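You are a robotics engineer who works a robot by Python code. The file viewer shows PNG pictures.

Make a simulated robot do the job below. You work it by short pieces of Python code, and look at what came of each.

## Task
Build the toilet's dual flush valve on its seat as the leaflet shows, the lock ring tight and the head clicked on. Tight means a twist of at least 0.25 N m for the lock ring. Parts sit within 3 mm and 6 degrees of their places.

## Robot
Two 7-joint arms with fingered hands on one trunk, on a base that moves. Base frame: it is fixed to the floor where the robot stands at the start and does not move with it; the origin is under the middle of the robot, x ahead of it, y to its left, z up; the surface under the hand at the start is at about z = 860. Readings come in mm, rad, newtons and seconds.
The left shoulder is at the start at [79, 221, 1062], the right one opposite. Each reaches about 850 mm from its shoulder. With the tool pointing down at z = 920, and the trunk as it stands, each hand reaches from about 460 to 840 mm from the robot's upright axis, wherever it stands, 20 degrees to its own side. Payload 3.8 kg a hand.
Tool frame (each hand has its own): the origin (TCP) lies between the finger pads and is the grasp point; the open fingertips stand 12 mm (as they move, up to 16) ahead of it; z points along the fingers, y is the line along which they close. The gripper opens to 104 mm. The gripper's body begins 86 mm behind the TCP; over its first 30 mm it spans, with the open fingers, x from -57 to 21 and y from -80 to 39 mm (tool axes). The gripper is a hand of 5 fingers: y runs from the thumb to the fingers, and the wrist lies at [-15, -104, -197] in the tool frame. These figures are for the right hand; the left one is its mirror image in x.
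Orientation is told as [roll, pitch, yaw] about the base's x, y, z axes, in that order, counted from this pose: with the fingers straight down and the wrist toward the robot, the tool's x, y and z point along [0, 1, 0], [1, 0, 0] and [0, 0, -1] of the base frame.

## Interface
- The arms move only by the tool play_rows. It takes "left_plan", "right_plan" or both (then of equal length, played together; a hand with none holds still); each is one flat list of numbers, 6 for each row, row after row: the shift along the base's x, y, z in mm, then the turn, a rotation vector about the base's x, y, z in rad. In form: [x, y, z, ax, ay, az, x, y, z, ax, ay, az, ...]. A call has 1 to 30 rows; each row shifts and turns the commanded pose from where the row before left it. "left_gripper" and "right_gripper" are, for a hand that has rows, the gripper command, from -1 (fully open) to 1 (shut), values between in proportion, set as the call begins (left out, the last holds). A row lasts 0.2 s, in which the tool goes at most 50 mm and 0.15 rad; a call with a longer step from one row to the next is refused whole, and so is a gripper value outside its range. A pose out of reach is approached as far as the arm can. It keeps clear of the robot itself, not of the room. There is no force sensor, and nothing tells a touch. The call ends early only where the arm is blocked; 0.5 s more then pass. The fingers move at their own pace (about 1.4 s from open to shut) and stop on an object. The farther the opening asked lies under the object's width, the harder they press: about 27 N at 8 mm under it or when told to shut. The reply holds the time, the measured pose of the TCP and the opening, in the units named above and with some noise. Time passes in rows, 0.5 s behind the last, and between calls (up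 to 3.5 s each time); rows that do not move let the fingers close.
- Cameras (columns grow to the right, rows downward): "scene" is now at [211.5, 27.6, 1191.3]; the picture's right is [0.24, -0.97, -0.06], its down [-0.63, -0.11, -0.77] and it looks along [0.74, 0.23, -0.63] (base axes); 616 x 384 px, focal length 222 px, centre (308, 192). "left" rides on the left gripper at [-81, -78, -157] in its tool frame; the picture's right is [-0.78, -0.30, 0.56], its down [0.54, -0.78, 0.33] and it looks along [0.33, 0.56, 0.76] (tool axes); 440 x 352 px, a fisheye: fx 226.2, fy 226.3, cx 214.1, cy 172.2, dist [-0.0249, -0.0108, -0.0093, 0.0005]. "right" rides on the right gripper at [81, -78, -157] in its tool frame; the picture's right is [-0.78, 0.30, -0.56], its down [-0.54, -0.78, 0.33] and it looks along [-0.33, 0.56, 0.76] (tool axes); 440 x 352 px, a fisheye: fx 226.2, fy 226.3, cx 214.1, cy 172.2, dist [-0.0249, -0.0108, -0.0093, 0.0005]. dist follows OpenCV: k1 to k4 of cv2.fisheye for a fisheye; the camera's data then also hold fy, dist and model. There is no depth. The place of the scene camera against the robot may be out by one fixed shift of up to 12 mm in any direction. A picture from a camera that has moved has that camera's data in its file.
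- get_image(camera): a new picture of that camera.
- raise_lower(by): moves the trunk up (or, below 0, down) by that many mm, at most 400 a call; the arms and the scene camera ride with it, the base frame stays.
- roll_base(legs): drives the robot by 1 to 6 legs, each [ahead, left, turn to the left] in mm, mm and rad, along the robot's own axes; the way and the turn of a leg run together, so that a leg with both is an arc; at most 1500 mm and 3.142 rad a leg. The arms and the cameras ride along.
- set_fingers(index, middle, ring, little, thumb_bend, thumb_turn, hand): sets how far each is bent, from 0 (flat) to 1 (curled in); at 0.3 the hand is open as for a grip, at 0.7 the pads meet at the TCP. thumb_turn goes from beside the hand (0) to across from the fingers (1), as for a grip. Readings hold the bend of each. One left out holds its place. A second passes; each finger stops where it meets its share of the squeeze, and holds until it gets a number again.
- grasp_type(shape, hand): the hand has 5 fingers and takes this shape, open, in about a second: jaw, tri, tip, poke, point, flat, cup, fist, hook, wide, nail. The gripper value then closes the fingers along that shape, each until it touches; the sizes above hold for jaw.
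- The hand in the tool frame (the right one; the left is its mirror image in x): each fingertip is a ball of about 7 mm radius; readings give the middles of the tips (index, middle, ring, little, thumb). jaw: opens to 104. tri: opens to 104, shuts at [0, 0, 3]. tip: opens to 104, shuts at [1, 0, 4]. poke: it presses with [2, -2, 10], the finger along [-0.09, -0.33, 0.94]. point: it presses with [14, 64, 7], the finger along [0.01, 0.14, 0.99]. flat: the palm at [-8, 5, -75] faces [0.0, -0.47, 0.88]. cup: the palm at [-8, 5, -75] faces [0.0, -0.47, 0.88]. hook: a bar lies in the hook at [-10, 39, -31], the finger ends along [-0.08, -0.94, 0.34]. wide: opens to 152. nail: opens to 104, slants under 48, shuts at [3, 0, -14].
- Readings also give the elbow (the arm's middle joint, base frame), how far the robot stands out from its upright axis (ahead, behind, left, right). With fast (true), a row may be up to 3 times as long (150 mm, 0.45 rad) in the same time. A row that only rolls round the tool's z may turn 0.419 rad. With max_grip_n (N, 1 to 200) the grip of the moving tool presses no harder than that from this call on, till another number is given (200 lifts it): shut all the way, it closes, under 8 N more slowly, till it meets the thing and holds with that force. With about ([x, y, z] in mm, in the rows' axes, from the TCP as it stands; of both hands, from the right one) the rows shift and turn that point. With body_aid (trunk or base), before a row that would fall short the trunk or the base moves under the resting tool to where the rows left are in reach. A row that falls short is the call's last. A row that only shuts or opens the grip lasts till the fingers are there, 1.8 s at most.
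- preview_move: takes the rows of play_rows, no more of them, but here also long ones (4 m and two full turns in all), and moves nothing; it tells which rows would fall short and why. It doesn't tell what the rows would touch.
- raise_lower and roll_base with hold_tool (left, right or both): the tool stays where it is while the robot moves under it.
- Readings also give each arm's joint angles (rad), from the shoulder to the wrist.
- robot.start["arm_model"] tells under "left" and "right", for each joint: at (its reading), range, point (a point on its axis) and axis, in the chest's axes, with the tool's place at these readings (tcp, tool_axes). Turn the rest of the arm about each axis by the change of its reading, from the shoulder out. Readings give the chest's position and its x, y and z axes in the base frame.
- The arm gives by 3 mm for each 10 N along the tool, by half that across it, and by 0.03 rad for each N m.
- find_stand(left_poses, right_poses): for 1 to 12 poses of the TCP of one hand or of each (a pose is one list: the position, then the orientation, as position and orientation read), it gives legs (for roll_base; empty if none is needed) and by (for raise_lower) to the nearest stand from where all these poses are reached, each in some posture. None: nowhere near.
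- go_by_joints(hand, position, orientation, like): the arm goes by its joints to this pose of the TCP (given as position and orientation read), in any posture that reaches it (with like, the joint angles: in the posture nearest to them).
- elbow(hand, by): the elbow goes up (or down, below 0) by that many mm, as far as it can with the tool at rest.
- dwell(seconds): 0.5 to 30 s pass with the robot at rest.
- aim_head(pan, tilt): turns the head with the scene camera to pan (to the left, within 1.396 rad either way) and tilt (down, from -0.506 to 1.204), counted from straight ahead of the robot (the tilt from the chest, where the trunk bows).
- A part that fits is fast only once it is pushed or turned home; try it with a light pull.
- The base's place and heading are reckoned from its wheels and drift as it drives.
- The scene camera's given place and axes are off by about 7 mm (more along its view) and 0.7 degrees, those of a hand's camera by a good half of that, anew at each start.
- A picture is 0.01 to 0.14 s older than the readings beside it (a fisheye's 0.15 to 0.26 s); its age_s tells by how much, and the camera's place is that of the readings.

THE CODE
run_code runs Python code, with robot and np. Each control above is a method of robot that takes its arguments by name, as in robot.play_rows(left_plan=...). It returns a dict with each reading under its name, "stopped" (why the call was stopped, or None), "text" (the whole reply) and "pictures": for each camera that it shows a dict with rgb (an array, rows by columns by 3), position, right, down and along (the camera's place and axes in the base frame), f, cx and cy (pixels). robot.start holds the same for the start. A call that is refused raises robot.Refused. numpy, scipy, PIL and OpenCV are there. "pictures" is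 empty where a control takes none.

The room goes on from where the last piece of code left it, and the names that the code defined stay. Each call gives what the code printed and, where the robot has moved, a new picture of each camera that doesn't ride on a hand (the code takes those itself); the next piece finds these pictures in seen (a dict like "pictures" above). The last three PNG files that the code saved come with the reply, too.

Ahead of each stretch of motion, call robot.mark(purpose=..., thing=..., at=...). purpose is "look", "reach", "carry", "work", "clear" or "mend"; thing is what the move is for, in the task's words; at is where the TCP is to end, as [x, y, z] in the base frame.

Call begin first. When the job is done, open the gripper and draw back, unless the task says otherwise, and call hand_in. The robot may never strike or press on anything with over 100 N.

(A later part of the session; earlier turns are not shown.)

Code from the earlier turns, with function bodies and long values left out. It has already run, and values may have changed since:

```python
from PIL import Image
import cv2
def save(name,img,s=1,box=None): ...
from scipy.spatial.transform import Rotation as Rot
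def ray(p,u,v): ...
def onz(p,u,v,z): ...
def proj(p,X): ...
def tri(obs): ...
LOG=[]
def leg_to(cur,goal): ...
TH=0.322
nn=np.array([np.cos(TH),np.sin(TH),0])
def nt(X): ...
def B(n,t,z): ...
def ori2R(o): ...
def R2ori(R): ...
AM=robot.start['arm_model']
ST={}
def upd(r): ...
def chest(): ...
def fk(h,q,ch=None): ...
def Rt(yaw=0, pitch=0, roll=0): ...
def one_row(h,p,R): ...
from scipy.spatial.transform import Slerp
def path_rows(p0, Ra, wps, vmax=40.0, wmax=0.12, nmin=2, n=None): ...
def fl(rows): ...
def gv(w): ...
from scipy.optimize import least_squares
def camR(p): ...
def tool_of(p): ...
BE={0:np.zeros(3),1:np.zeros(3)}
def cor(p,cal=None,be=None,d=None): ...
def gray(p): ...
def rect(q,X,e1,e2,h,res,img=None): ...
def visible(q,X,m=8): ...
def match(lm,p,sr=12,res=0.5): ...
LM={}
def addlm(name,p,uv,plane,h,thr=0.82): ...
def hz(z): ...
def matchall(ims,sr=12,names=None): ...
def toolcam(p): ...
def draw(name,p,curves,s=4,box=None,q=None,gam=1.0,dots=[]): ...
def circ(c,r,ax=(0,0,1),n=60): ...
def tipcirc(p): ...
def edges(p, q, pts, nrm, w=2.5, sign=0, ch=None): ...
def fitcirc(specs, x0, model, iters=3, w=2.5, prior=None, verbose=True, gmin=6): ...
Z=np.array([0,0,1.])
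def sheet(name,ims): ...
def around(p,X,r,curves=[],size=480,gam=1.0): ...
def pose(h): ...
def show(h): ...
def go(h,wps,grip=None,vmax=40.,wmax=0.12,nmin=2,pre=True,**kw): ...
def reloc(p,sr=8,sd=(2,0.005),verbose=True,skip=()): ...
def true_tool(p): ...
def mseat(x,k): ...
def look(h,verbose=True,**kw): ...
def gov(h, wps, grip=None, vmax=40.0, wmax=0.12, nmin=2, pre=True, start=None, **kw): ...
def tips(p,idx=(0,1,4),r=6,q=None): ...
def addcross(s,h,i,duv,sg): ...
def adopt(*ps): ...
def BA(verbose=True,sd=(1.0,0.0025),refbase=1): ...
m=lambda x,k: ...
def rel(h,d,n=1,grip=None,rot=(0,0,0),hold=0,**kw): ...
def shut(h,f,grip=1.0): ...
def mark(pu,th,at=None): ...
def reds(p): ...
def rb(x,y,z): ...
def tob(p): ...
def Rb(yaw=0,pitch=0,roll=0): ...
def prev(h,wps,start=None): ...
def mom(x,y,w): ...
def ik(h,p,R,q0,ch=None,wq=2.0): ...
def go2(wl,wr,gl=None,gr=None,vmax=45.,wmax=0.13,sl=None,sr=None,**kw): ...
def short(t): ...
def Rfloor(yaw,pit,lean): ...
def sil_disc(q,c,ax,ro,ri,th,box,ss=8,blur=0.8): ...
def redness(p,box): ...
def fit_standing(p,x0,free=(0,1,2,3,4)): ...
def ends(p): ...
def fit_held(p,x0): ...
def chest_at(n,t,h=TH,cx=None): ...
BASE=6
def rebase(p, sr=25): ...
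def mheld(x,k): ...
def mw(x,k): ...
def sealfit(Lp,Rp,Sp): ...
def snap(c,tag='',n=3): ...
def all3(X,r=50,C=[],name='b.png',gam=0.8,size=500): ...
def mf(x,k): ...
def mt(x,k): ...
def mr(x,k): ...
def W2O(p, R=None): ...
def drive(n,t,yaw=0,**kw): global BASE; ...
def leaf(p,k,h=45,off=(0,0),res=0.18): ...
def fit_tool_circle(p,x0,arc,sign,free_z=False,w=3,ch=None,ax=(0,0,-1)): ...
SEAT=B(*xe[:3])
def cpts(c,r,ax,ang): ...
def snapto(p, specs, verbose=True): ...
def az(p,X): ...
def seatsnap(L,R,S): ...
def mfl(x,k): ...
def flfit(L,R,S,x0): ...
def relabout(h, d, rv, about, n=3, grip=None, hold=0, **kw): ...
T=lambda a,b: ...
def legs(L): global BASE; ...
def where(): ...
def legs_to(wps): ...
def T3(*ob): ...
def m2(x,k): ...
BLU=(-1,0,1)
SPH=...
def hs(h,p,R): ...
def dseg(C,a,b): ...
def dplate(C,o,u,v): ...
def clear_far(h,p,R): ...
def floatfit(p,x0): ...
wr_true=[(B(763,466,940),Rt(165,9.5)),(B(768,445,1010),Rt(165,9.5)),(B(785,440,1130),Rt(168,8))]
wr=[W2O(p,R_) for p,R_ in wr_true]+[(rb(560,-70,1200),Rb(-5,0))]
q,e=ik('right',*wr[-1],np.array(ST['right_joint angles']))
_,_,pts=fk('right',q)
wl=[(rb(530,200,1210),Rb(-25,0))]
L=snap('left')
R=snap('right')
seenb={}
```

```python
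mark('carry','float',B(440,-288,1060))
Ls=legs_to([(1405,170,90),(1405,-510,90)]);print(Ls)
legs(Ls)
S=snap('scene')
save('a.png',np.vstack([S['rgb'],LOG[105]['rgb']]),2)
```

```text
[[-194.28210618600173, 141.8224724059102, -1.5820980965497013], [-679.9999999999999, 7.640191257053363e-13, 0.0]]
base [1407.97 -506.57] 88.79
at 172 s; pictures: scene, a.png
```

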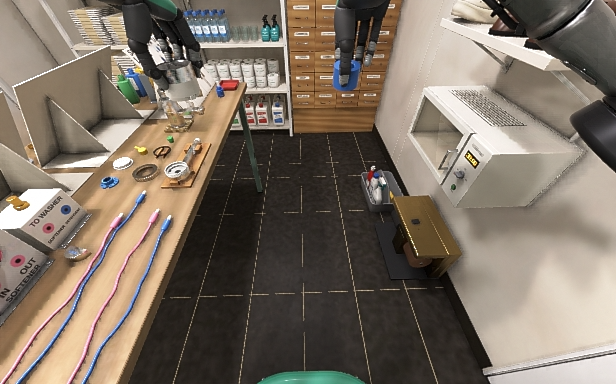

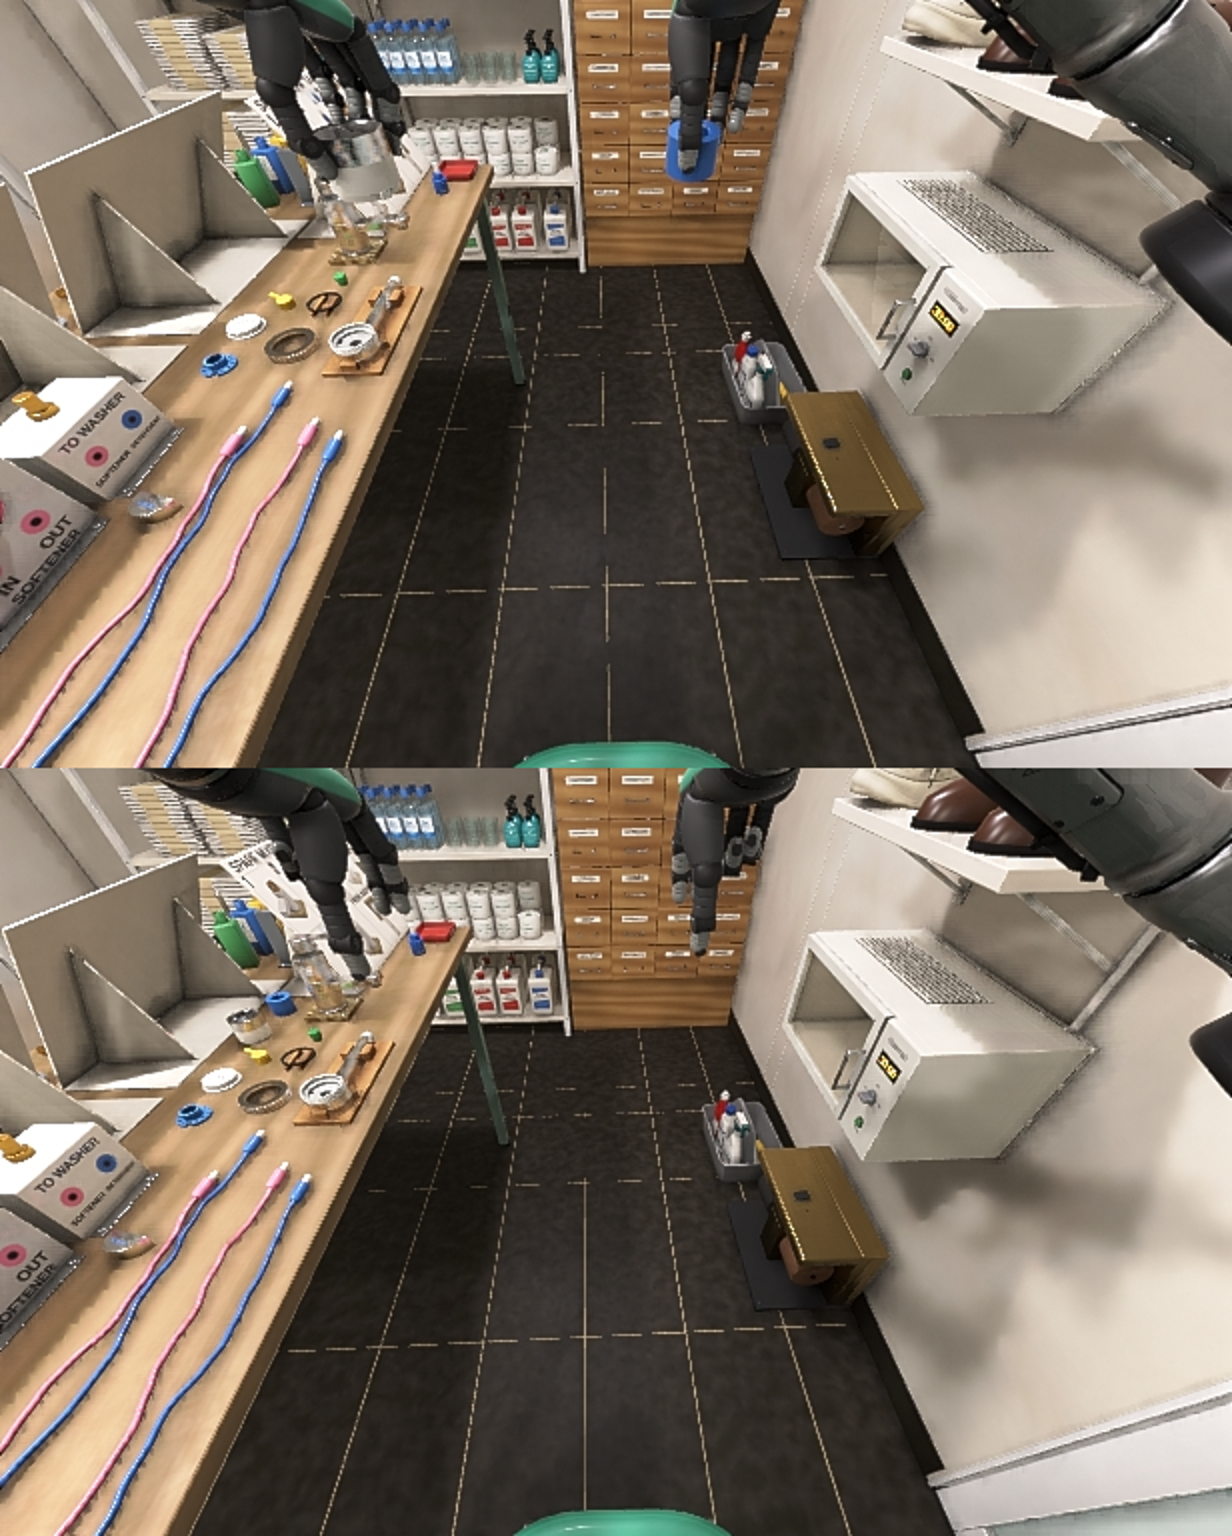

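```python
q1=cor(S);q0=cor(LOG[105])
for nm,a,b,z in [('blue spray',(218,364),(193,1115-768),868),('ring',(291,345),(265,1097-768),866),('green',(340,279),(314,1035-768),870),('legfoot',(519,383),(504,1143-768),0),('edge',(282,700),(216,1480-768),860),('button',(153,505),(128,1245-768),872)]:
    print(nm,nt(onz(q1,a[0]/2,a[1]/2,z)),nt(onz(q0,b[0]/2,b[1]/2,z)))
S9b=S
```

```text
blue spray [813.28 142.54 868.  ] [789.92 142.31 868.  ]
ring [903.7 186.3 866. ] [880.78 186.82 866.  ]
green [909.7  374.44 870.  ] [882.54 376.37 870.  ]
legfoot [1041.31  939.84    0.  ] [1014.38  945.55    0.  ]
edge [1121.24 -296.86  860.  ] [1105.91 -346.52  860.  ]
button [ 885.34 -103.91  872.  ] [ 868.08 -106.46  872.  ]
at 172 s; pictures: none, as the robot has not moved
```

```python
BE[BASE]=BE[BASE]+np.r_[B(-14,2,0)[:2],np.radians(0.5)];where()
Ls=legs_to([(1040,-880,0),(700,-885,0)]);print(Ls)
legs(Ls)
S=snap('scene');L=snap('left')
save('a.png',S['rgb'],2);save('b.png',L['rgb'],2)
```

```text
base [1393.97 -504.57] 89.29
[[-571.7925759053121, -20.364069471111392, -1.5584357624249843], [-339.9999999999999, -5.0000000000000675, 0.0]]
base [ 694.29 -915.99] 0.88
at 179 s; pictures: scene, a.png, b.png
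```

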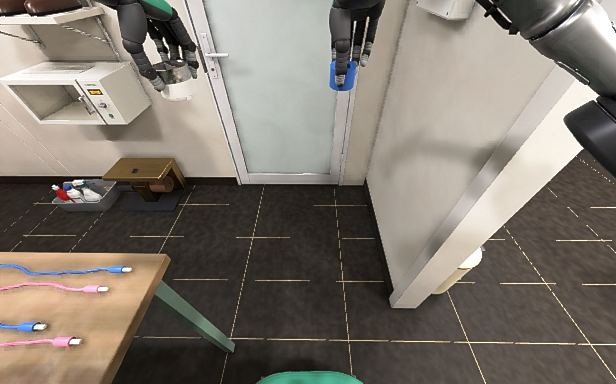

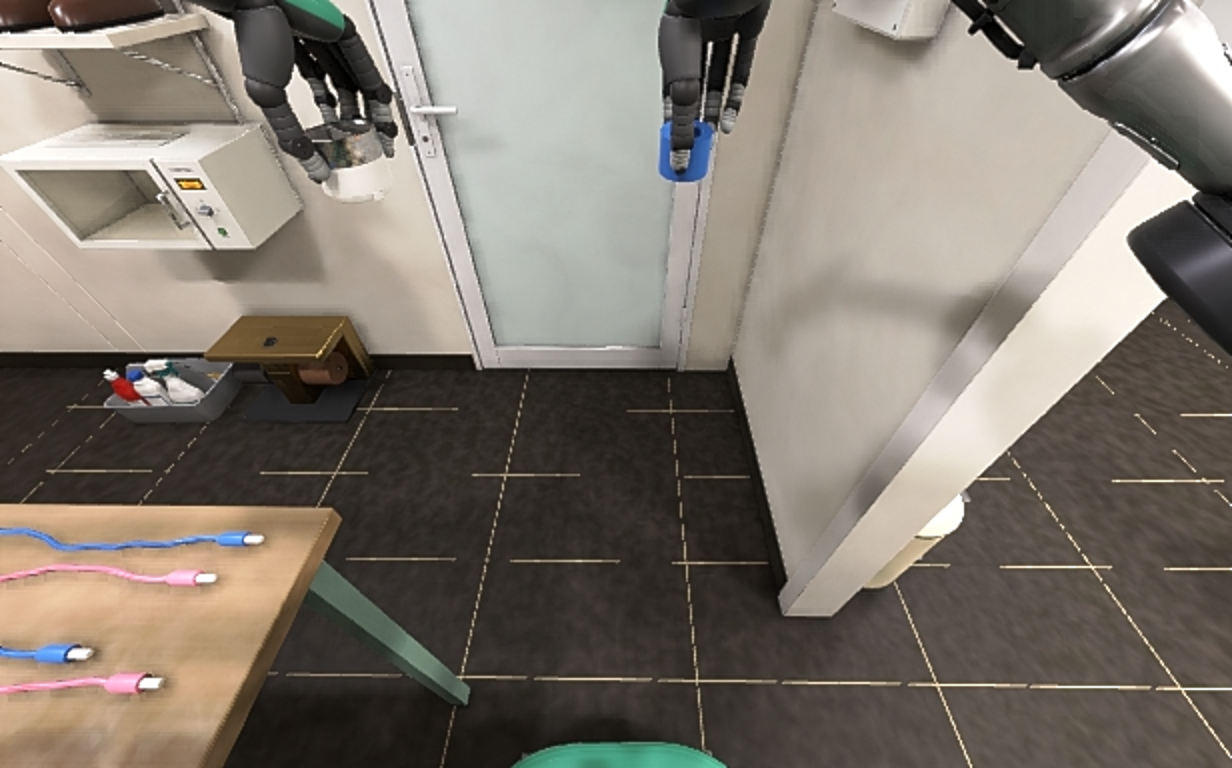

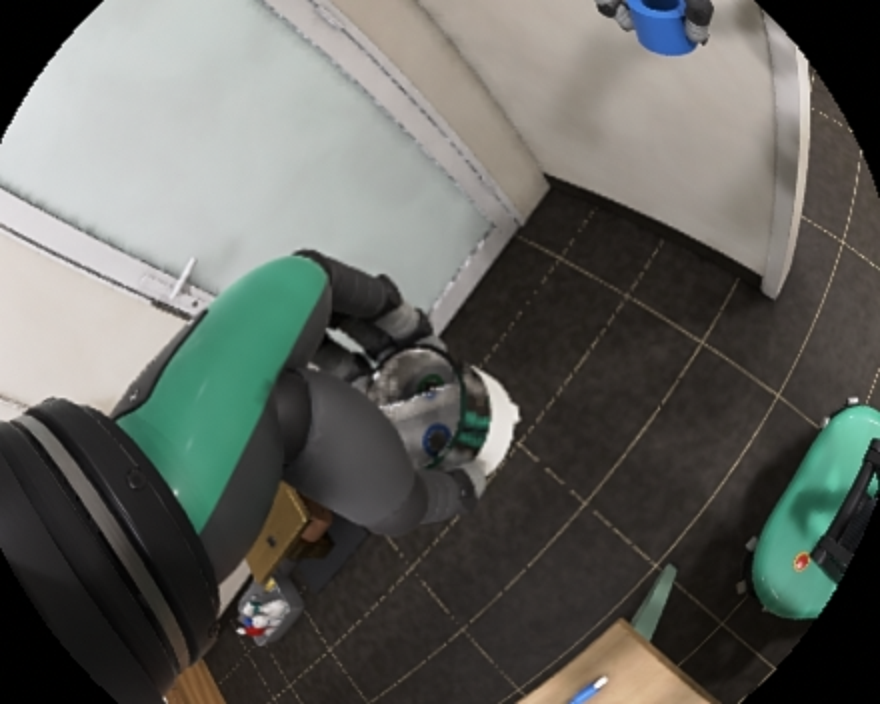

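```python
q=cor(S)
print('corner',nt(onz(q,334/2,508/2,860)),'edge',nt(onz(q,205/2,766/2,860)),'far edge',nt(onz(q,5/2,504/2,860)),'jamb',nt(onz(q,782/2,616/2,0)),'leg',nt(onz(q,467/2,703/2,0)))
Lh=snap('left',n=8);Rh=snap('right',n=8);Sh=snap('scene',n=8)
def big(p,box,s,gam=1.0):
    img=(255*(np.asarray(p['f32'])/255.)**gam).astype(np.uint8)
    return np.array(Image.fromarray(img).crop(box).resize(((box[2]-box[0])*s,(box[3]-box[1])*s),Image.BICUBIC))
sheet('a.png',[big(Lh,(170,160,275,260),8),big(Sh,(140,40,215,115),10)])
sheet('b.png',[big(Rh,(165,165,265,265),6),big(Sh,(315,45,375,105),9),big(Lh,(290,0,370,40),8)])
```

```text
corner [1081.32 -578.14  860.  ] edge [ 849.11 -575.8   860.  ] far edge [1086.93 -178.71  860.  ] jamb [ 1220.7  -1366.06    -0.  ] leg [1020.45 -536.69    0.  ]
at 179 s; pictures: a.png, b.png
```

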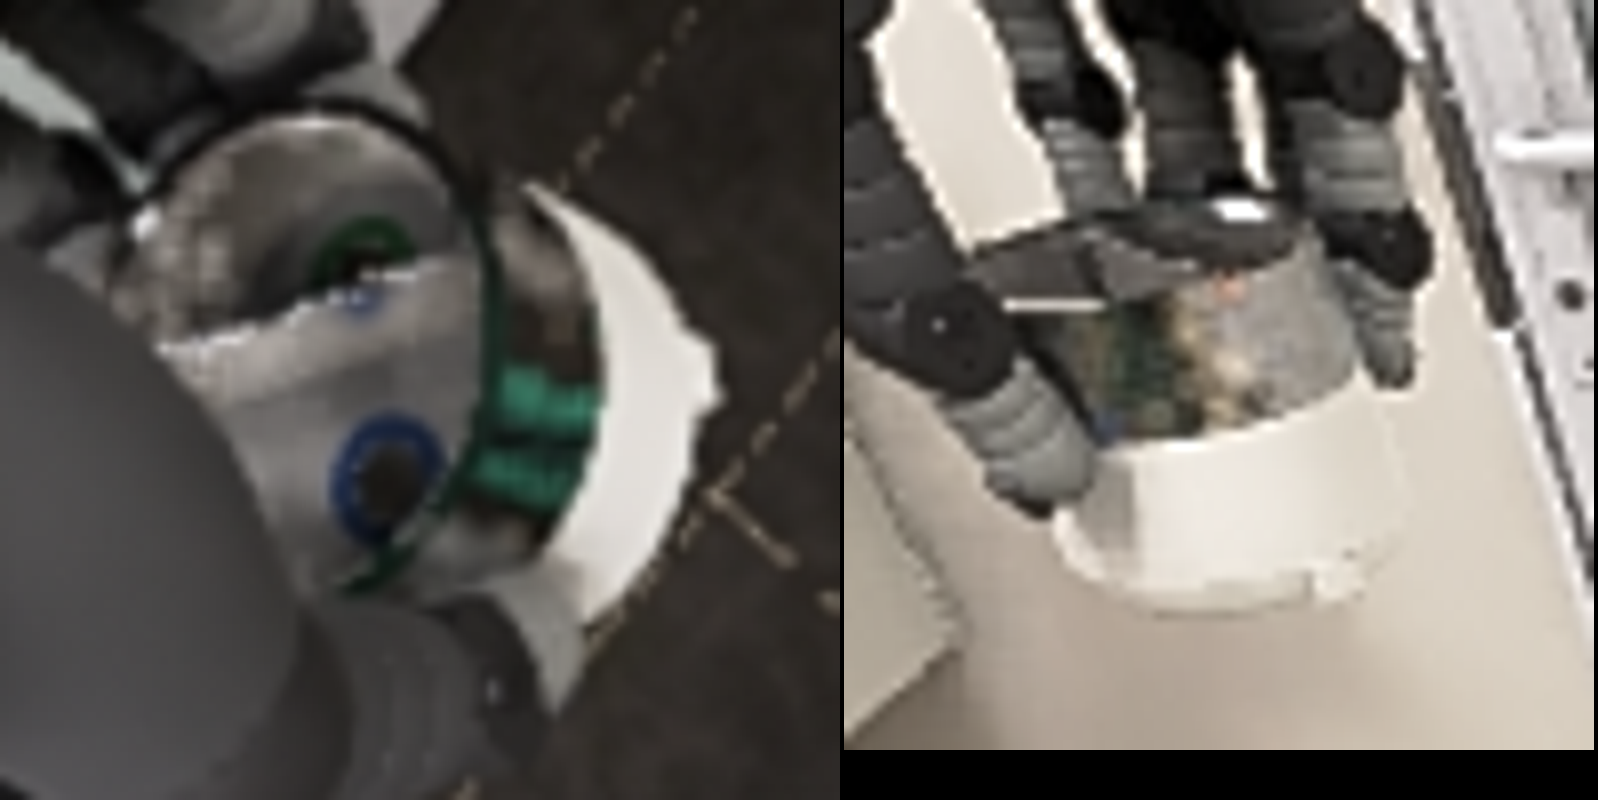

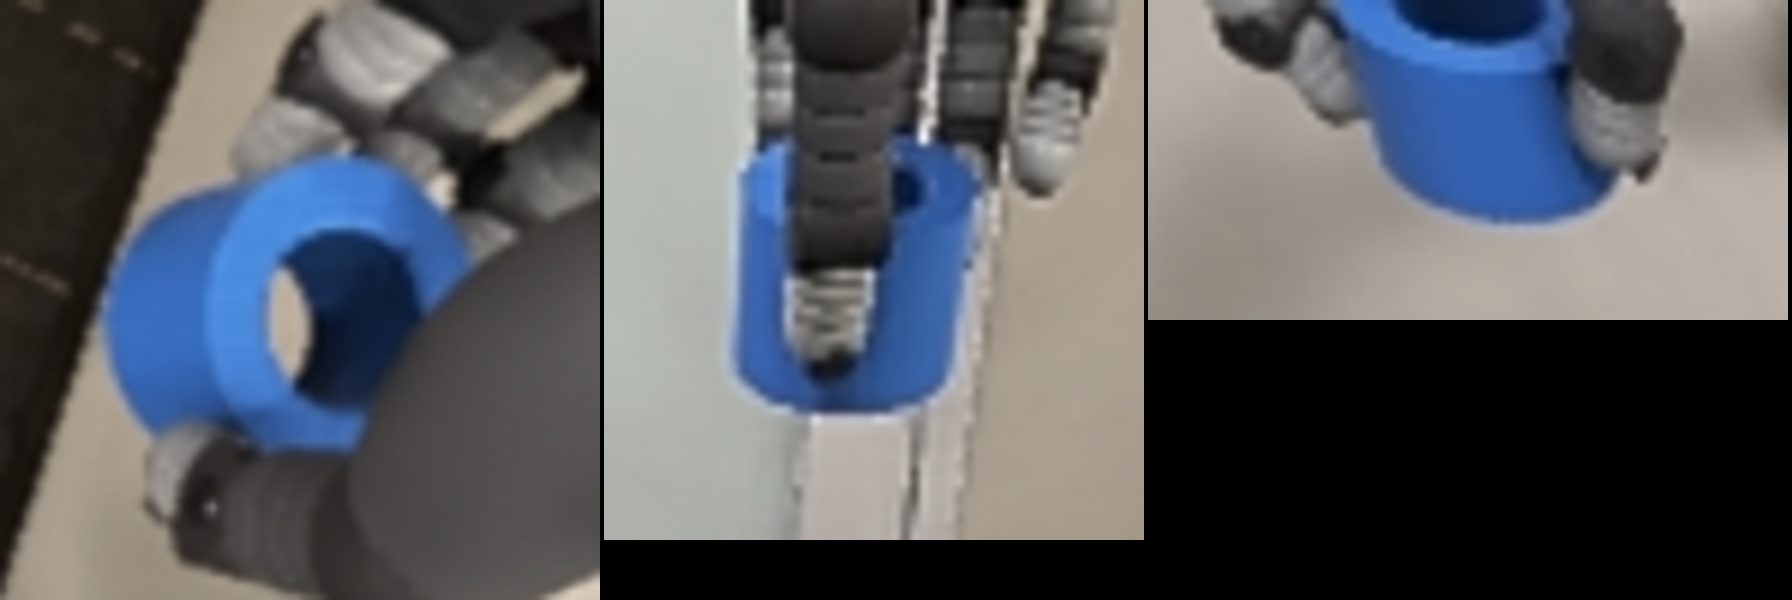

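```python
def mft(x,k):
    ax=np.array([x[3],x[4],-1.]);ax/=np.linalg.norm(ax);c=np.array(x[:3])
    return {'to':(c,x[6],ax),'ti':(c,x[7],ax),'bo':(c-ax*x[5],x[6],ax),'bi':(c-ax*x[5],x[7],ax)}[k]
def angpts(model,x,k,angs):
    c,r,ax=model(x,k);ax=np.array(ax,float)/np.linalg.norm(ax);e1_=nn-ax*(ax@nn);e1_/=np.linalg.norm(e1_);e2_=np.cross(ax,e1_);a=np.radians(angs)
    return c+r*(np.outer(np.cos(a),e1_)+np.outer(np.sin(a),e2_))
qR=toolcam(Rh);qR['id']=Rh['id']
# hand-picked points first
def px(a,box,s): return np.array(a)/s+box[:2]-0.5
bx=np.array((165,165))
pts={'to':[(206,330),(215,255),(250,190),(330,157),(410,178),(460,245),(235,420)],'ti':[(268,320),(290,250),(340,229),(400,252),(420,300),(300,392),(340,408)],'bo':[(105,320),(120,250),(170,203),(120,390)],'bi':[(312,335),(302,285),(303,372)]}
def resf(x):
    o=[]
    for k,P in pts.items():
        uv=proj(qR,angpts(mft,x,k,np.arange(0,360,0.25)))
        for a in P: o.append(np.linalg.norm(uv-px(a,bx,6),axis=1).min())
    return np.r_[o,(x[5]-31)*1,(x[6]-23.4)*3,(x[7]-13)*1]
xf=least_squares(resf,[-6.5,0,-9,0,0.1,31,23.4,13],diff_step=1e-3,x_scale=[1,1,1,.03,.03,1,1,1]).x;print(xf,np.round(resf(xf),2))
for k in pts:
    A=np.arange(0,360,10);uv=proj(qR,angpts(mft,xf,k,A));print(k,[(a,int((u-165+.5)*6),int((v-165+.5)*6)) for a,(u,v) in zip(A[::3],uv[::3])])
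draw('a.png',Rh,[circ(*mft(xf,k)) for k in pts],8,(165,165,265,265),qR);
```

```text
[ -8.17  -0.82 -10.7   -0.02  -0.13  30.91  23.4   13.23] [ 0.42  0.45  0.23  0.36  0.28  0.17  0.08  0.19  0.31  0.56  0.1   0.38  0.11  0.47  0.36  0.8   0.25  0.14  0.27  0.45  0.42 -0.09  0.    0.23]
to [(np.int64(0), 246, 195), (np.int64(30), 207, 270), (np.int64(60), 208, 361), (np.int64(90), 249, 439), (np.int64(120), 316, 479), (np.int64(150), 387, 474), (np.int64(180), 444, 429), (np.int64(210), 474, 358), (np.int64(240), 472, 278), (np.int64(270), 438, 208), (np.int64(300), 380, 163), (np.int64(330), 310, 157)]
ti [(np.int64(0), 292, 250), (np.int64(30), 271, 292), (np.int64(60), 272, 342), (np.int64(90), 294, 385), (np.int64(120), 331, 408), (np.int64(150), 371, 407), (np.int64(180), 404, 382), (np.int64(210), 422, 341), (np.int64(240), 421, 295), (np.int64(270), 401, 254), (np.int64(300), 367, 229), (np.int64(330), 327, 227)]
bo [(np.int64(0), 147, 219), (np.int64(30), 111, 285), (np.int64(60), 112, 364), (np.int64(90), 148, 432), (np.int64(120), 209, 468), (np.int64(150), 275, 465), (np.int64(180), 329, 426), (np.int64(210), 358, 364), (np.int64(240), 356, 292), (np.int64(270), 325, 230), (np.int64(300), 271, 190), (np.int64(330), 206, 185)]
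bi [(np.int64(0), 188, 267), (np.int64(30), 169, 304), (np.int64(60), 169, 348), (np.int64(90), 189, 385), (np.int64(120), 223, 407), (np.int64(150), 260, 406), (np.int64(180), 291, 384), (np.int64(210), 308, 348), (np.int64(240), 307, 307), (np.int64(270), 289, 271), (np.int64(300), 258, 249), (np.int64(330), 221, 247)]
at 179 s; pictures: a.png
```

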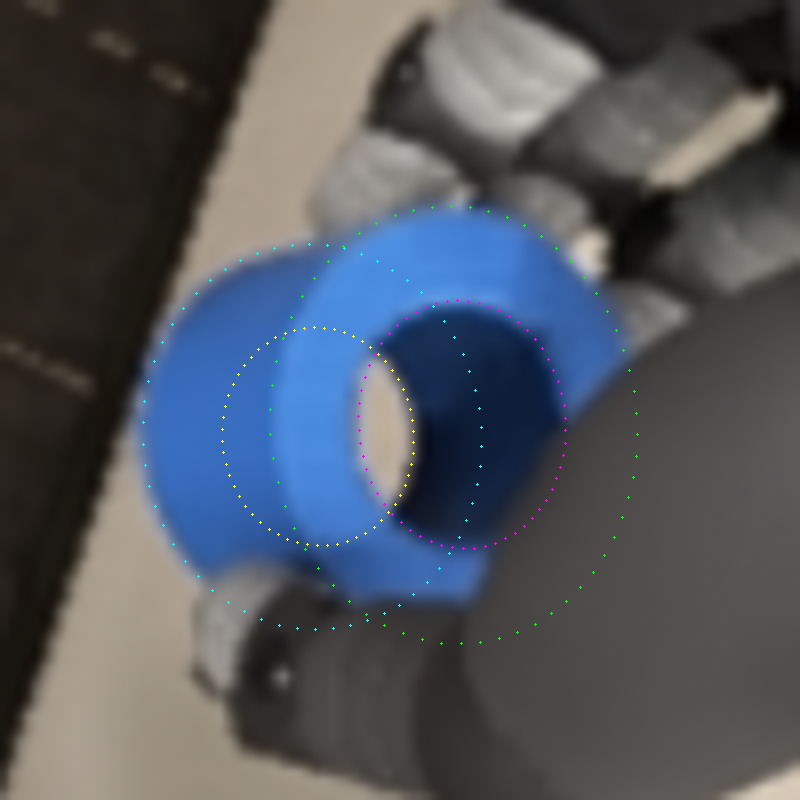

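```python
print(BLU)
def floatpose(p,x0):
    q=toolcam(p);q['id']=p['id']
    return fitcirc([(p,'to',dict(q=q,arc=[(255,355)],ch=BLU,sign=-1)),(p,'to',dict(q=q,arc=[(5,75)],sign=-1)),(p,'ti',dict(q=q,arc=[(230,350),(90,150)],sign=1,ch=(0,.5,.5))),(p,'ti',dict(q=q,arc=[(10,70)],sign=1,ch=BLU)),(p,'bo',dict(q=q,arc=[(340,440)],ch=BLU,sign=-1)),(p,'bi',dict(q=q,arc=[(195,265)],ch=BLU,sign=1))],x0,mft,w=1.5,prior=lambda x:[(x[5]-31)*2,(x[6]-23.4)*10,(x[7]-13)*2])
xf2=floatpose(Rh,xf);print(np.degrees(np.arctan(xf2[3:5])))
draw('a.png',Rh,[circ(*mft(xf2,k)) for k in pts],8,(165,165,265,265),qR);
print(ST['right_fingertips'])
# other views, using the tool pose of the same stand
Pt,Rt_=true_tool(Rh)
C=[Pt+circ(*mft(xf2,k))@Rt_.T for k in ('to','bo')]
sheet('b.png',[draw(None,Sh,C,10,(315,45,375,105)),draw(None,Lh,C,10,(290,0,370,40))])
```

```text
(-1, 0, 1)
 fit [ -8.48  -0.74 -10.16  -0.02  -0.13  31.06  23.39  13.22] [(134, 'to', 20, 0.25), (134, 'to', 14, 0.43), (134, 'ti', 36, 0.14), (134, 'ti', 12, 0.39), (134, 'bo', 20, 0.13), (134, 'bi', 14, 0.13)]
[-0.97 -7.4 ]
[[5.7, 24.1, 4.0], [-11.6, 26.4, 4.2], [-27.7, 19.4, -0.2], [-41.3, 21.4, -12.2], [-0.2, -26.4, 3.5]]
at 179 s; pictures: a.png, b.png
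```

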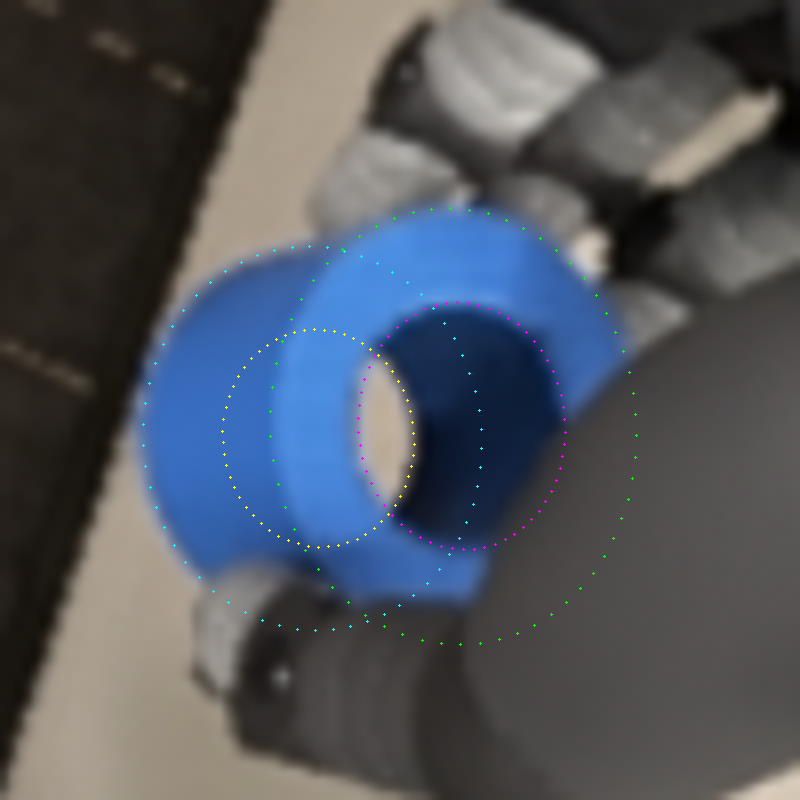

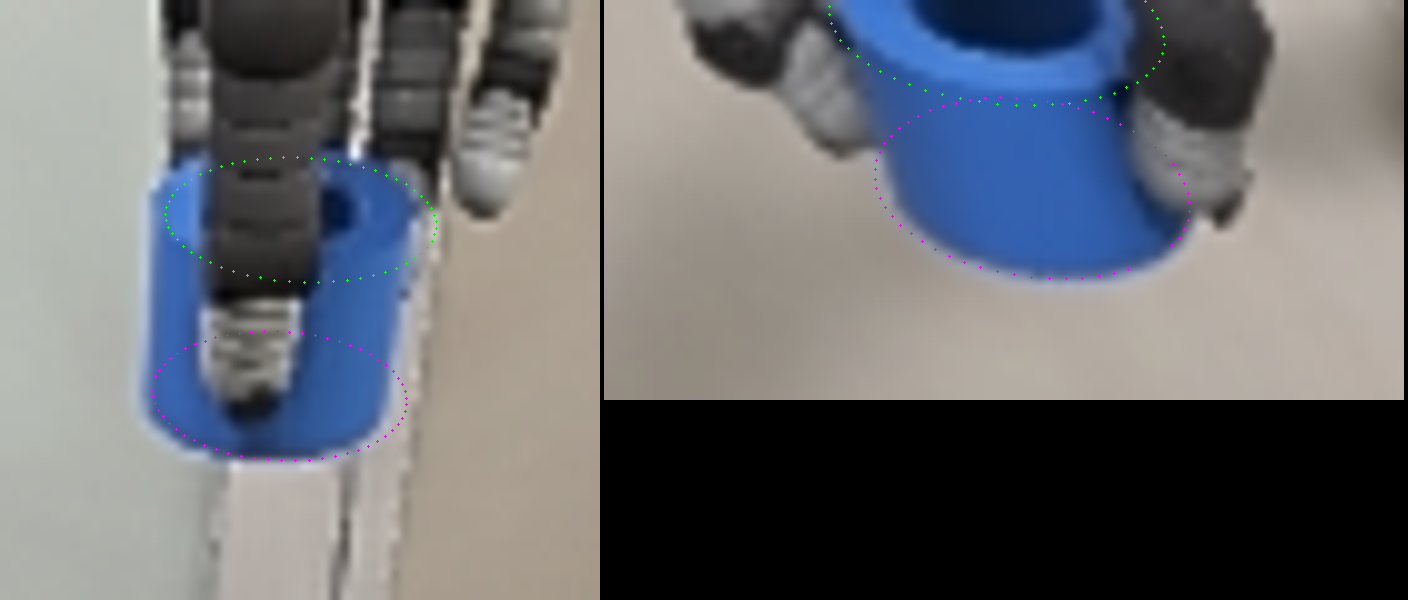

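```python
qL=toolcam(Lh);qL['id']=Lh['id'];print(ST['left_fingertips'])
def mht(x,k):
    ax=np.array([x[3],x[4],-1.]);ax/=np.linalg.norm(ax);c=np.array(x[:3])
    return {'to':(c,x[5],ax),'ti':(c,x[6],ax),'mid':(c-ax*x[7],x[5],ax),'bo':(c-ax*x[8],x[5],ax)}[k]
bx=np.array((170,160))
ptsH={'to':[(200,125),(250,103),(310,96),(370,108),(440,152),(500,270),(503,370),(470,480),(420,550),(350,597)],'ti':[(170,180),(240,125),(310,113),(380,130),(450,190),(480,280),(478,400),(440,490),(380,550)],'mid':[(530,190),(580,255),(602,350),(598,430),(575,500),(545,555)],'bo':[(590,213),(640,260),(680,325),(700,430),(680,500),(640,565),(595,620)]}
def resh(x):
    o=[]
    for k,P in ptsH.items():
        uv=proj(qL,angpts(mht,x,k,np.arange(0,360,0.2)))
        for a in P: o.append(np.linalg.norm(uv-px(a,bx,8),axis=1).min())
    return np.r_[o,(x[5]-28.4)*3]
xh=least_squares(resh,[5.6,0,-12,0,0,28.4,26.5,20,40],diff_step=1e-3,x_scale=[1,1,1,.03,.03,1,1,1,1]).x;print(xh,np.round(resh(xh),2))
Pt,Rt_=true_tool(Lh)
CH=[circ(*mht(xh,k)) for k in ptsH]
sheet('a.png',[draw(None,Lh,CH,8,(170,160,275,260),qL),draw(None,Sh,[Pt+c@Rt_.T for c in CH],10,(140,40,215,115))])
```

```text
[[-5.8, 32.4, 3.7], [10.9, 32.5, 3.5], [27.1, 26.5, -0.2], [43.1, 28.5, -13.0], [-1.2, -30.8, 4.0]]
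[  5.77   4.45 -13.52   0.01  -0.03  28.4   26.17  21.87  46.46] [ 0.53  0.23  0.31  0.64  0.39  0.01  0.15  0.35  0.2   0.64  0.51  0.33  0.06  0.01  0.38  0.11  0.28  0.2   0.7   0.09  0.01  0.41  0.17  0.03  0.55  0.77
  0.36  0.38  0.42  0.06  0.39  0.76 -0.01]
at 179 s; pictures: a.png
```

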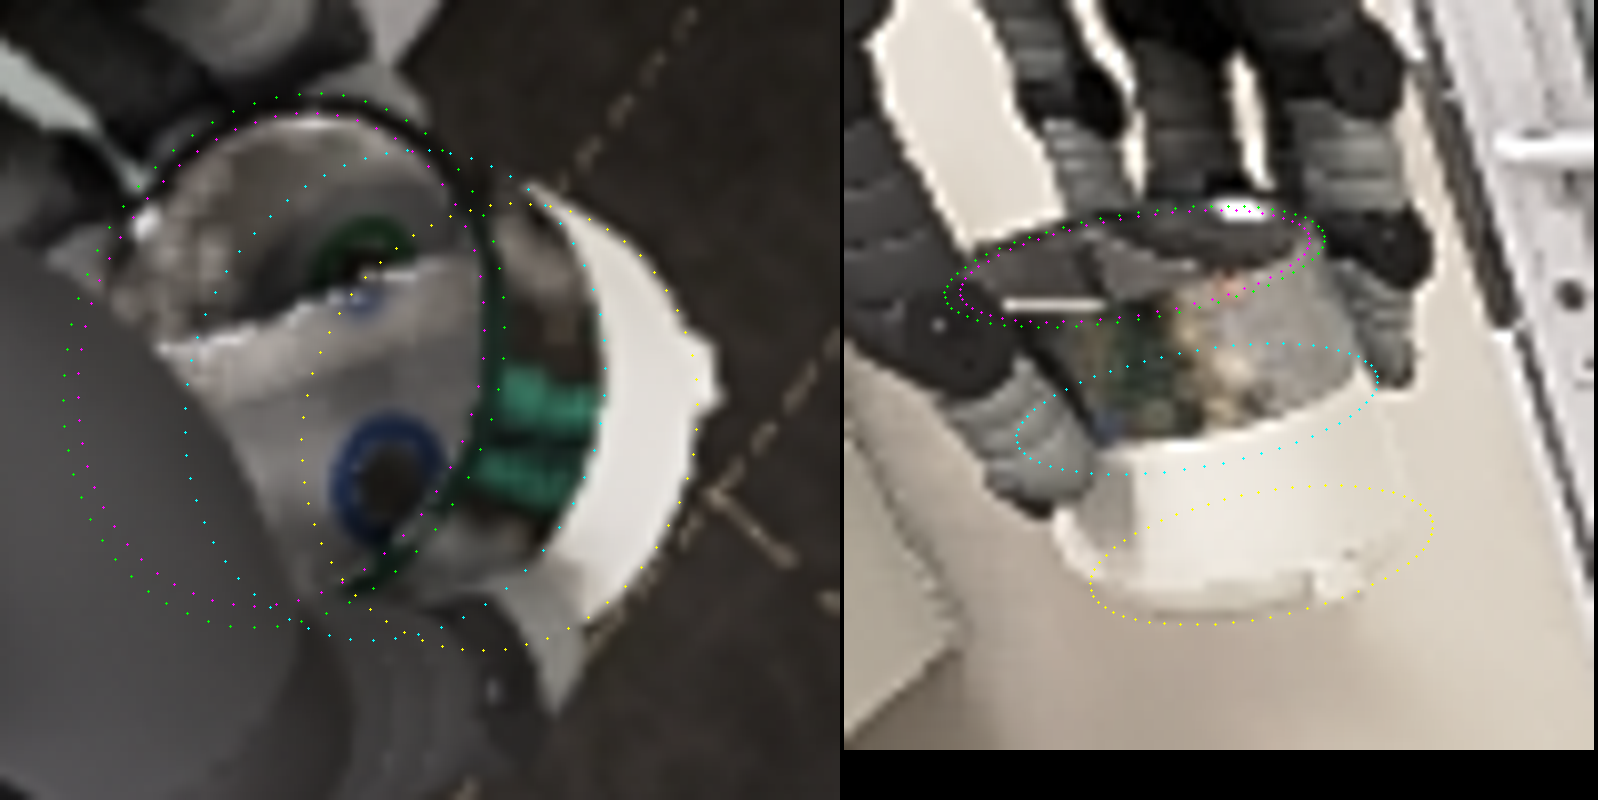

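```python
print(AM['right']['range'],AM['left']['range']); print(SPH)
def chest_at(n,t,a=0,dz=0):
    cp,cR=chest();x,y,h=ST['robot x, y, heading'];Rz=Rot.from_euler('z',TH+np.radians(a)-h).as_matrix()
    return B(n,t,0)+Rz@(cp-[x,y,0])+[0,0,dz],Rz@cR
def chain(h,poses,ch,q0=None,steps=4,verbose=False):
    q=np.array(q0 if q0 is not None else ST[h+'_joint angles']);rg=np.array(AM[h]['range']);out=[]
    p0,Ra,_=fk(h,q,ch)
    for p,R in poses:
        sl=Slerp([0,1],Rot.from_matrix([Ra,R]));em=0
        for s in np.linspace(0,1,steps+1)[1:]:
            q,e=ik(h,p0+(p-p0)*s,sl(s).as_matrix(),q,ch);em=max(em,e)
        p0,Ra=p,R;m=np.minimum(q-rg[:,0],rg[:,1]-q);out.append((round(em,1),round(m.min(),2),int(m.argmin())+1,q.copy(),fk(h,q,ch)[2]))
        if verbose: print(nt(p).round(),out[-1][:3],q.round(2),'elb',nt(out[-1][4][3]).round())
    return out
for st in [(0,-50),(0,0),(-30,30),(0,100)]:
  for yh in (20,35,50):
    ch=chest_at(*st)
    o=chain('right',[(B(440,-288,1050),Rt(20,7)),(B(440,-288,990),Rt(20,7)),(B(430,271,985),Rt(yh)),(B(440,-288,1160),Rt(yh)),(B(440,-288,1025),Rt(yh))],ch)
    print(st,yh,[x[:3] for x in o])
```

```text
[[-1.15192, 2.96706], [-0.40143, 2.56563], [-2.56563, 2.56563], [0.03491, 2.51327], [-2.86234, 2.86234], [-2.00713, 2.00713], [-3.00197, 3.00197]] [[-1.15192, 2.96706], [-0.40143, 2.56563], [-2.56563, 2.56563], [0.03491, 2.51327], [-2.86234, 2.86234], [-2.00713, 2.00713], [-3.00197, 3.00197]]
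[[ -17.   10.  -80.   33.]
 [ -35.    5.  -80.   25.]
 [ -15.  -25. -105.   38.]
 [ -15.  -60. -138.   40.]
 [ -15.  -82. -168.   42.]
 [ -15. -104. -197.   44.]
 [ -15. -137. -241.   60.]
 [   5.  -45.  -70.   24.]
 [   2.  -48.  -35.   13.]
 [   0.  -42.    0.    9.]
 [  88.  -89. -172.   34.]
 [  50.  -95. -185.   16.]
 [   8.   50.  -35.   13.]
 [ -10.   50.  -35.   13.]
 [ -28.   42.  -45.   13.]
 [ -44.   35.  -55.   13.]
 [   8.   42.    0.    8.]
 [ -28.   42.    0.    8.]]
(0, -50) 20 [(np.float64(0.0), np.float64(0.32), 7), (np.float64(0.0), np.float64(0.34), 7), (np.float64(17.4), np.float64(0.0), 2), (np.float64(0.0), np.float64(0.32), 7), (np.float64(0.0), np.float64(0.29), 4)]
(0, -50) 35 [(np.float64(0.0), np.float64(0.32), 7), (np.float64(0.0), np.float64(0.34), 7), (np.float64(1.9), np.float64(0.0), 2), (np.float64(1.4), np.float64(0.0), 7), (np.float64(3.8), np.float64(0.0), 7)]
(0, -50) 50 [(np.float64(0.0), np.float64(0.32), 7), (np.float64(0.0), np.float64(0.34), 7), (np.float64(0.0), np.float64(0.02), 2), (np.float64(61.4), np.float64(0.0), 7), (np.float64(63.7), np.float64(0.0), 7)]
(0, 0) 20 [(np.float64(0.0), np.float64(0.17), 7), (np.float64(0.0), np.float64(0.19), 7), (np.float64(0.0), np.float64(0.1), 2), (np.float64(0.0), np.float64(0.16), 7), (np.float64(0.0), np.float64(0.2), 7)]
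(0, 0) 35 [(np.float64(0.0), np.float64(0.17), 7), (np.float64(0.0), np.float64(0.19), 7), (np.float64(0.0), np.float64(0.17), 2), (np.float64(30.4), np.float64(0.0), 7), (np.float64(32.3), np.float64(0.0), 7)]
(0, 0) 50 [(np.float64(0.0), np.float64(0.17), 7), (np.float64(0.0), np.float64(0.19), 7), (np.float64(0.0), np.float64(0.22), 2), (np.float64(90.2), np.float64(0.0), 7), (np.float64(92.5), np.float64(0.0), 3)]
(-30, 30) 20 [(np.float64(0.0), np.float64(0.05), 7), (np.float64(0.0), np.float64(0.06), 7), (np.float64(0.0), np.float64(0.19), 2), (np.float64(0.0), np.float64(0.04), 7), (np.float64(0.0), np.float64(0.06), 7)]
(-30, 30) 35 [(np.float64(0.0), np.float64(0.05), 7), (np.float64(0.0), np.float64(0.06), 7), (np.float64(0.0), np.float64(0.26), 2), (np.float64(53.5), np.float64(0.0), 7), (np.float64(53.6), np.float64(0.0), 7)]
(-30, 30) 50 [(np.float64(0.0), np.float64(0.05), 7), (np.float64(0.0), np.float64(0.06), 7), (np.float64(0.0), np.float64(0.3), 2), (np.float64(115.0), np.float64(0.0), 7), (np.float64(115.0), np.float64(0.0), 3)]
(0, 100) 20 [(np.float64(25.8), np.float64(0.0), 7), (np.float64(24.9), np.float64(0.0), 7), (np.float64(141.4), np.float64(0.0), 1), (np.float64(29.2), np.float64(0.0), 7), (np.float64(29.5), np.float64(0.0), 7)]
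(0, 100) 35 [(np.float64(25.8), np.float64(0.0), 7), (np.float64(24.9), np.float64(0.0), 7), (np.float64(127.8), np.float64(0.0), 1), (np.float64(91.3), np.float64(0.0), 7), (np.float64(91.0), np.float64(0.0), 7)]
(0, 100) 50 [(np.float64(25.8), np.float64(0.0), 7), (np.float64(24.9), np.float64(0.0), 7), (np.float64(118.9), np.float64(0.0), 1), (np.float64(152.4), np.float64(0.0), 1), (np.float64(151.7), np.float64(0.03), 5)]
at 179 s; pictures: none, as the robot has not moved
```

```python
def Rring(h,psi,beta):
    # tool z leans beta from straight down toward the azimuth psi (table frame); index side up, y level
    a=np.radians(psi);b=np.radians(beta);u=B(np.cos(a),np.sin(a),0);z=u*np.sin(b)-Z*np.cos(b);x=u*np.cos(b)+Z*np.sin(b)
    if h=='left': x=-x
    return np.array([x,np.cross(z,x),z]).T
def sweep(h,ch,q0,beta,psi0,z=895,step=5):
    rg=np.array(AM[h]['range']);c=B(440.5,-287.8,z)
    o=chain(h,[(c+[0,0,100],Rring(h,psi0,beta)),(c,Rring(h,psi0,beta))],ch,q0,steps=8);res=[]
    if o[-1][0]>1: return None
    for sg in (1,-1):
        q=o[-1][3];psi=psi0
        while abs(psi-psi0)<200:
            q2,e=ik(h,c,Rring(h,psi+sg*step,beta),q,ch)
            if e>0.5 or np.abs(q2-q).max()>0.5: break
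            q=q2;psi+=sg*step
        m=np.minimum(q-rg[:,0],rg[:,1]-q);res.append((psi,int(m.argmin())+1,q.round(1).tolist()))
    return res
qf=np.array(ST['right_joint angles']);qo=qf.copy();qo[4]+=np.pi;qo[5]*=-1;qo[6]+=np.pi
for st in [(0,-150),(-100,-150),(-100,-300),(-150,-300),(-100,-450)]:
  for dz in (0,-150):
    ch=chest_at(*st,dz=dz)
    print(st,dz,'flip',sweep('right',ch,qf,45,60));print('      orig',sweep('right',ch,qo,45,60))
```

```text
(0, -150) 0 flip None
      orig [(90, 4, [1.0, 1.3, -1.5, 2.0, 0.8, -0.2, 1.4]), (-40, 6, [0.2, -0.4, -0.4, 1.5, -1.3, -2.0, 2.6])]
(0, -150) -150 flip [(125, 7, [0.6, 0.9, -0.4, 1.8, -1.3, 1.3, -3.0]), (60, 4, [0.7, 1.3, -0.8, 2.5, -2.6, 1.0, -1.0])]
      orig [(205, 6, [1.8, 0.3, -2.2, 0.7, 2.8, -2.0, -1.3]), (60, 4, [0.7, 1.3, -0.8, 2.5, 0.5, -1.0, 2.1])]
(-100, -150) 0 flip None
      orig [(145, 4, [1.2, 0.3, -1.1, 0.4, 2.1, -1.5, -0.8]), (-45, 6, [0.7, -0.4, -0.3, 0.9, -1.0, -2.0, 2.8])]
(-100, -150) -150 flip [(115, 7, [1.0, 0.9, -0.8, 1.5, -1.3, 1.1, -3.0]), (-60, 6, [1.9, -0.2, -2.4, 0.8, -1.2, 2.0, 0.4])]
      orig [(155, 6, [1.4, 0.3, -0.9, 0.5, 1.9, -1.8, -0.6]), (-25, 6, [0.6, -0.3, -0.4, 1.5, -1.2, -2.0, 2.1])]
(-100, -300) 0 flip None
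      orig [(145, 4, [1.2, 0.2, -1.2, 0.5, 2.1, -1.3, -0.6]), (-20, 6, [0.9, -0.3, -1.0, 0.8, -0.4, -2.0, 2.9])]
(-100, -300) -150 flip [(125, 7, [1.1, 0.5, -1.0, 1.4, -1.4, 1.1, -2.9]), (-30, 6, [1.8, -0.4, -2.1, 0.8, -1.7, 2.0, 0.3])]
      orig [(155, 6, [1.4, 0.1, -0.9, 0.5, 1.9, -1.6, -0.5]), (-5, 6, [0.7, -0.4, -0.7, 1.4, -0.9, -2.0, 2.2])]
(-150, -300) 0 flip [(60, 5, [1.7, 0.3, -2.3, 1.6, -2.9, 0.8, -0.1]), (-15, 2, [1.4, -0.4, -2.0, 0.5, -2.2, 1.7, 0.0])]
      orig [(130, 4, [1.2, 0.1, -1.1, 0.5, 2.0, -1.1, -0.5]), (-15, 2, [1.0, -0.4, -1.0, 0.5, -0.3, -1.8, 2.9])]
(-150, -300) -150 flip [(120, 7, [1.2, 0.4, -0.9, 1.1, -1.5, 1.1, -3.0]), (-25, 6, [1.6, -0.4, -1.7, 0.6, -2.3, 2.0, -0.1])]
      orig [(140, 4, [1.4, 0.1, -0.9, 0.5, 1.8, -1.4, -0.4]), (-10, 6, [1.0, -0.4, -0.7, 1.1, -0.7, -2.0, 2.4])]
(-100, -450) 0 flip [(135, 5, [1.5, -0.2, -2.4, 0.5, -2.9, -0.9, -0.7]), (20, 2, [1.2, -0.3, -1.8, 0.9, -2.8, 1.6, -0.2])]
      orig [(105, 2, [1.4, 0.3, -1.8, 1.3, 1.3, -0.2, 1.2]), (20, 2, [0.9, -0.3, -1.3, 0.9, -0.2, -1.6, 2.7])]
(-100, -450) -150 flip [(130, 7, [1.3, 0.1, -1.1, 1.0, -1.4, 1.0, -2.9]), (10, 2, [1.4, -0.4, -1.4, 1.0, -2.9, 2.0, -0.3])]
      orig [(145, 2, [1.4, -0.1, -1.0, 0.5, 1.8, -1.3, -0.3]), (10, 2, [1.4, -0.4, -1.4, 1.0, 0.3, -2.0, 2.8])]
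at 179 s; pictures: none, as the robot has not moved
```

```python
BE[BASE]=BE[BASE]+np.r_[B(-4,27,0)[:2],0];where()
Ls=legs_to([(-25,-885,0),(-10,-170,0)]);print(Ls)
legs(Ls)
S=snap('scene');save('a.png',S['rgb'],2)
for k in ('h4','FL','NR'): print(k,nt(LM[k]['X']),proj(cor(S),LM[k]['X']))
draw('a.png',S,[np.array([l['X'] for l in LM.values() if not l.get('gone')]),circ(SEAT,33)],2);
```

```text
base [ 690.29 -888.99] 0.88
[[-715.2462752703474, 9.506531146005289, -0.015435762424984345], [15.000000000000023, 715.0, 0.0]]
base [ -26.41 -162.65] 0.25
h4 [ 444.5  -110.96  864.1 ] [[285.65 223.78]]
FL [ 492.99 -237.04  879.9 ] [[332.81 205.05]]
NR [ 389.12 -337.9   880.22] [[379.02 237.48]]
at 187 s; pictures: scene, a.png
```

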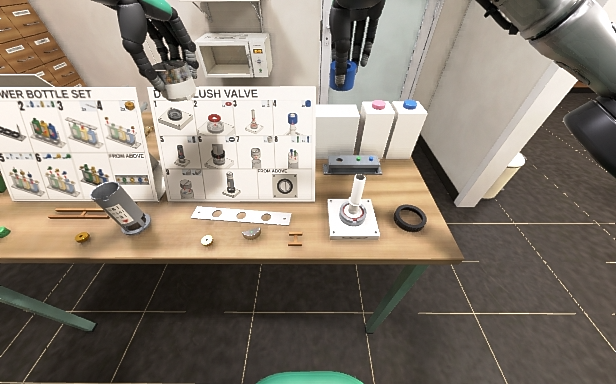

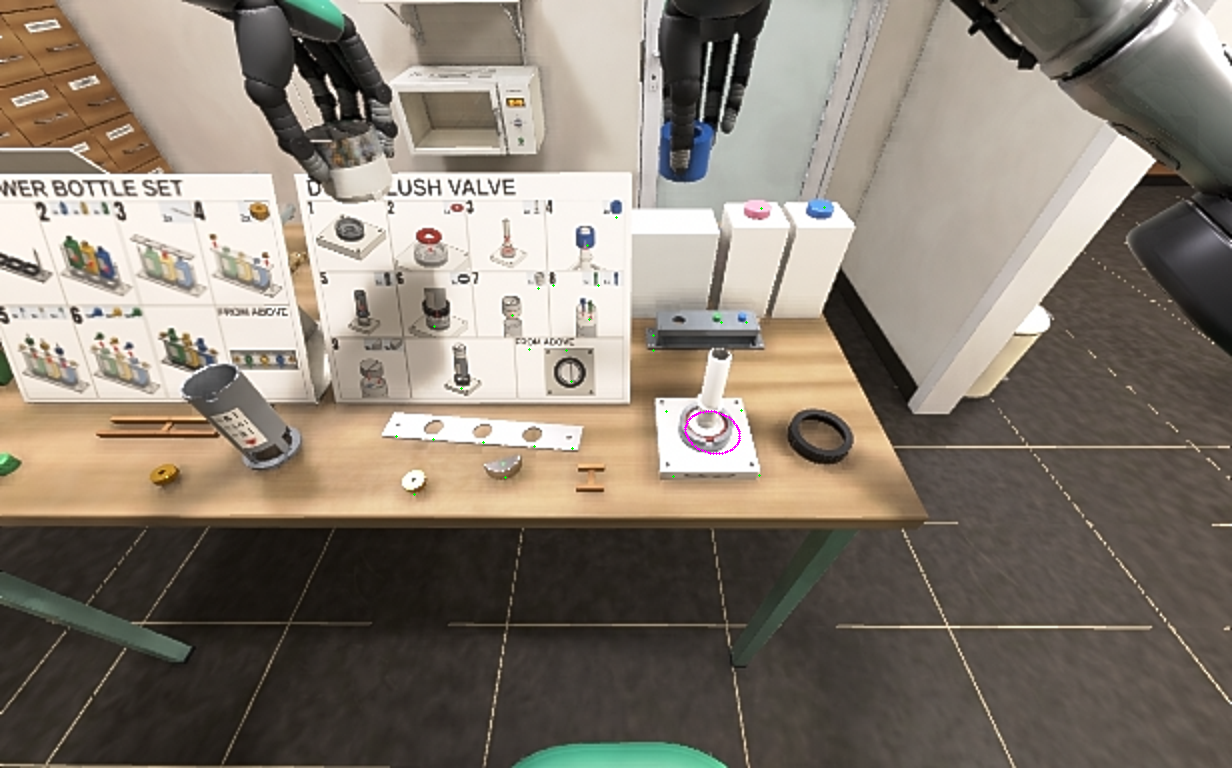

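```python
rebase(S,25);reloc(S);where()
L=look('left');R=look('right')
TUBE=B(440.5,-287.8,1014.3)
C=[circ(TUBE,12.2),circ(SEAT,33.1),circ(SEAT+[0,0,34.5],15.5)]
sheet('a.png',[around(p,B(440,-288,950),90,C,500) for p in (L,R,S)])
sheet('b.png',[cv2.resize(L['rgb'],None,fx=2,fy=2,interpolation=cv2.INTER_CUBIC),cv2.resize(R['rgb'],None,fx=2,fy=2,interpolation=cv2.INTER_CUBIC)])
print([k for k in LM if not LM[k].get('gone')])
```

```text
base 14 [-27.83  -3.43] 29.93942775197677 23 0.07297933476819196
reloc 136 scene 23 / 23 med 0.11 d ntz [-1.03  0.52 -1.15] mrad [-0.61 -2.49 -0.53]
base [ -44.1 -172.9] 0.86
reloc 137 left 23 / 23 med 0.12 d ntz [-0.67 -0.7   0.42] mrad [-0.18 -1.38 -0.51]
  true left [ 472.14   44.38 1207.99] rpy [  0.12   0.22 -24.6 ]
reloc 138 right 18 / 19 med 0.07 d ntz [-2.   -0.89 -0.34] mrad [ 0.85 -0.31 -1.22]
  true right [ 508.27 -231.62 1201.  ] rpy [-0.3  -0.01 -4.44]
['lf_above', 'lf_s8', 'lf_s4', 'lf_s7', 'lf_fin', 'lf_i7', 'lf_i4', 'lf_i8', 'lf_txt', 'lf_txt2', 'lf_n8', 'lf_s6', 'h0', 'h1', 'h2', 'h3', 'h4', 'nut', 'btn', 'FL', 'FR', 'NR', 'green', 'blue', 'NL', 'rk1', 'rk2', 'pink', 'bluec']
at 187 s; pictures: a.png, b.png
```

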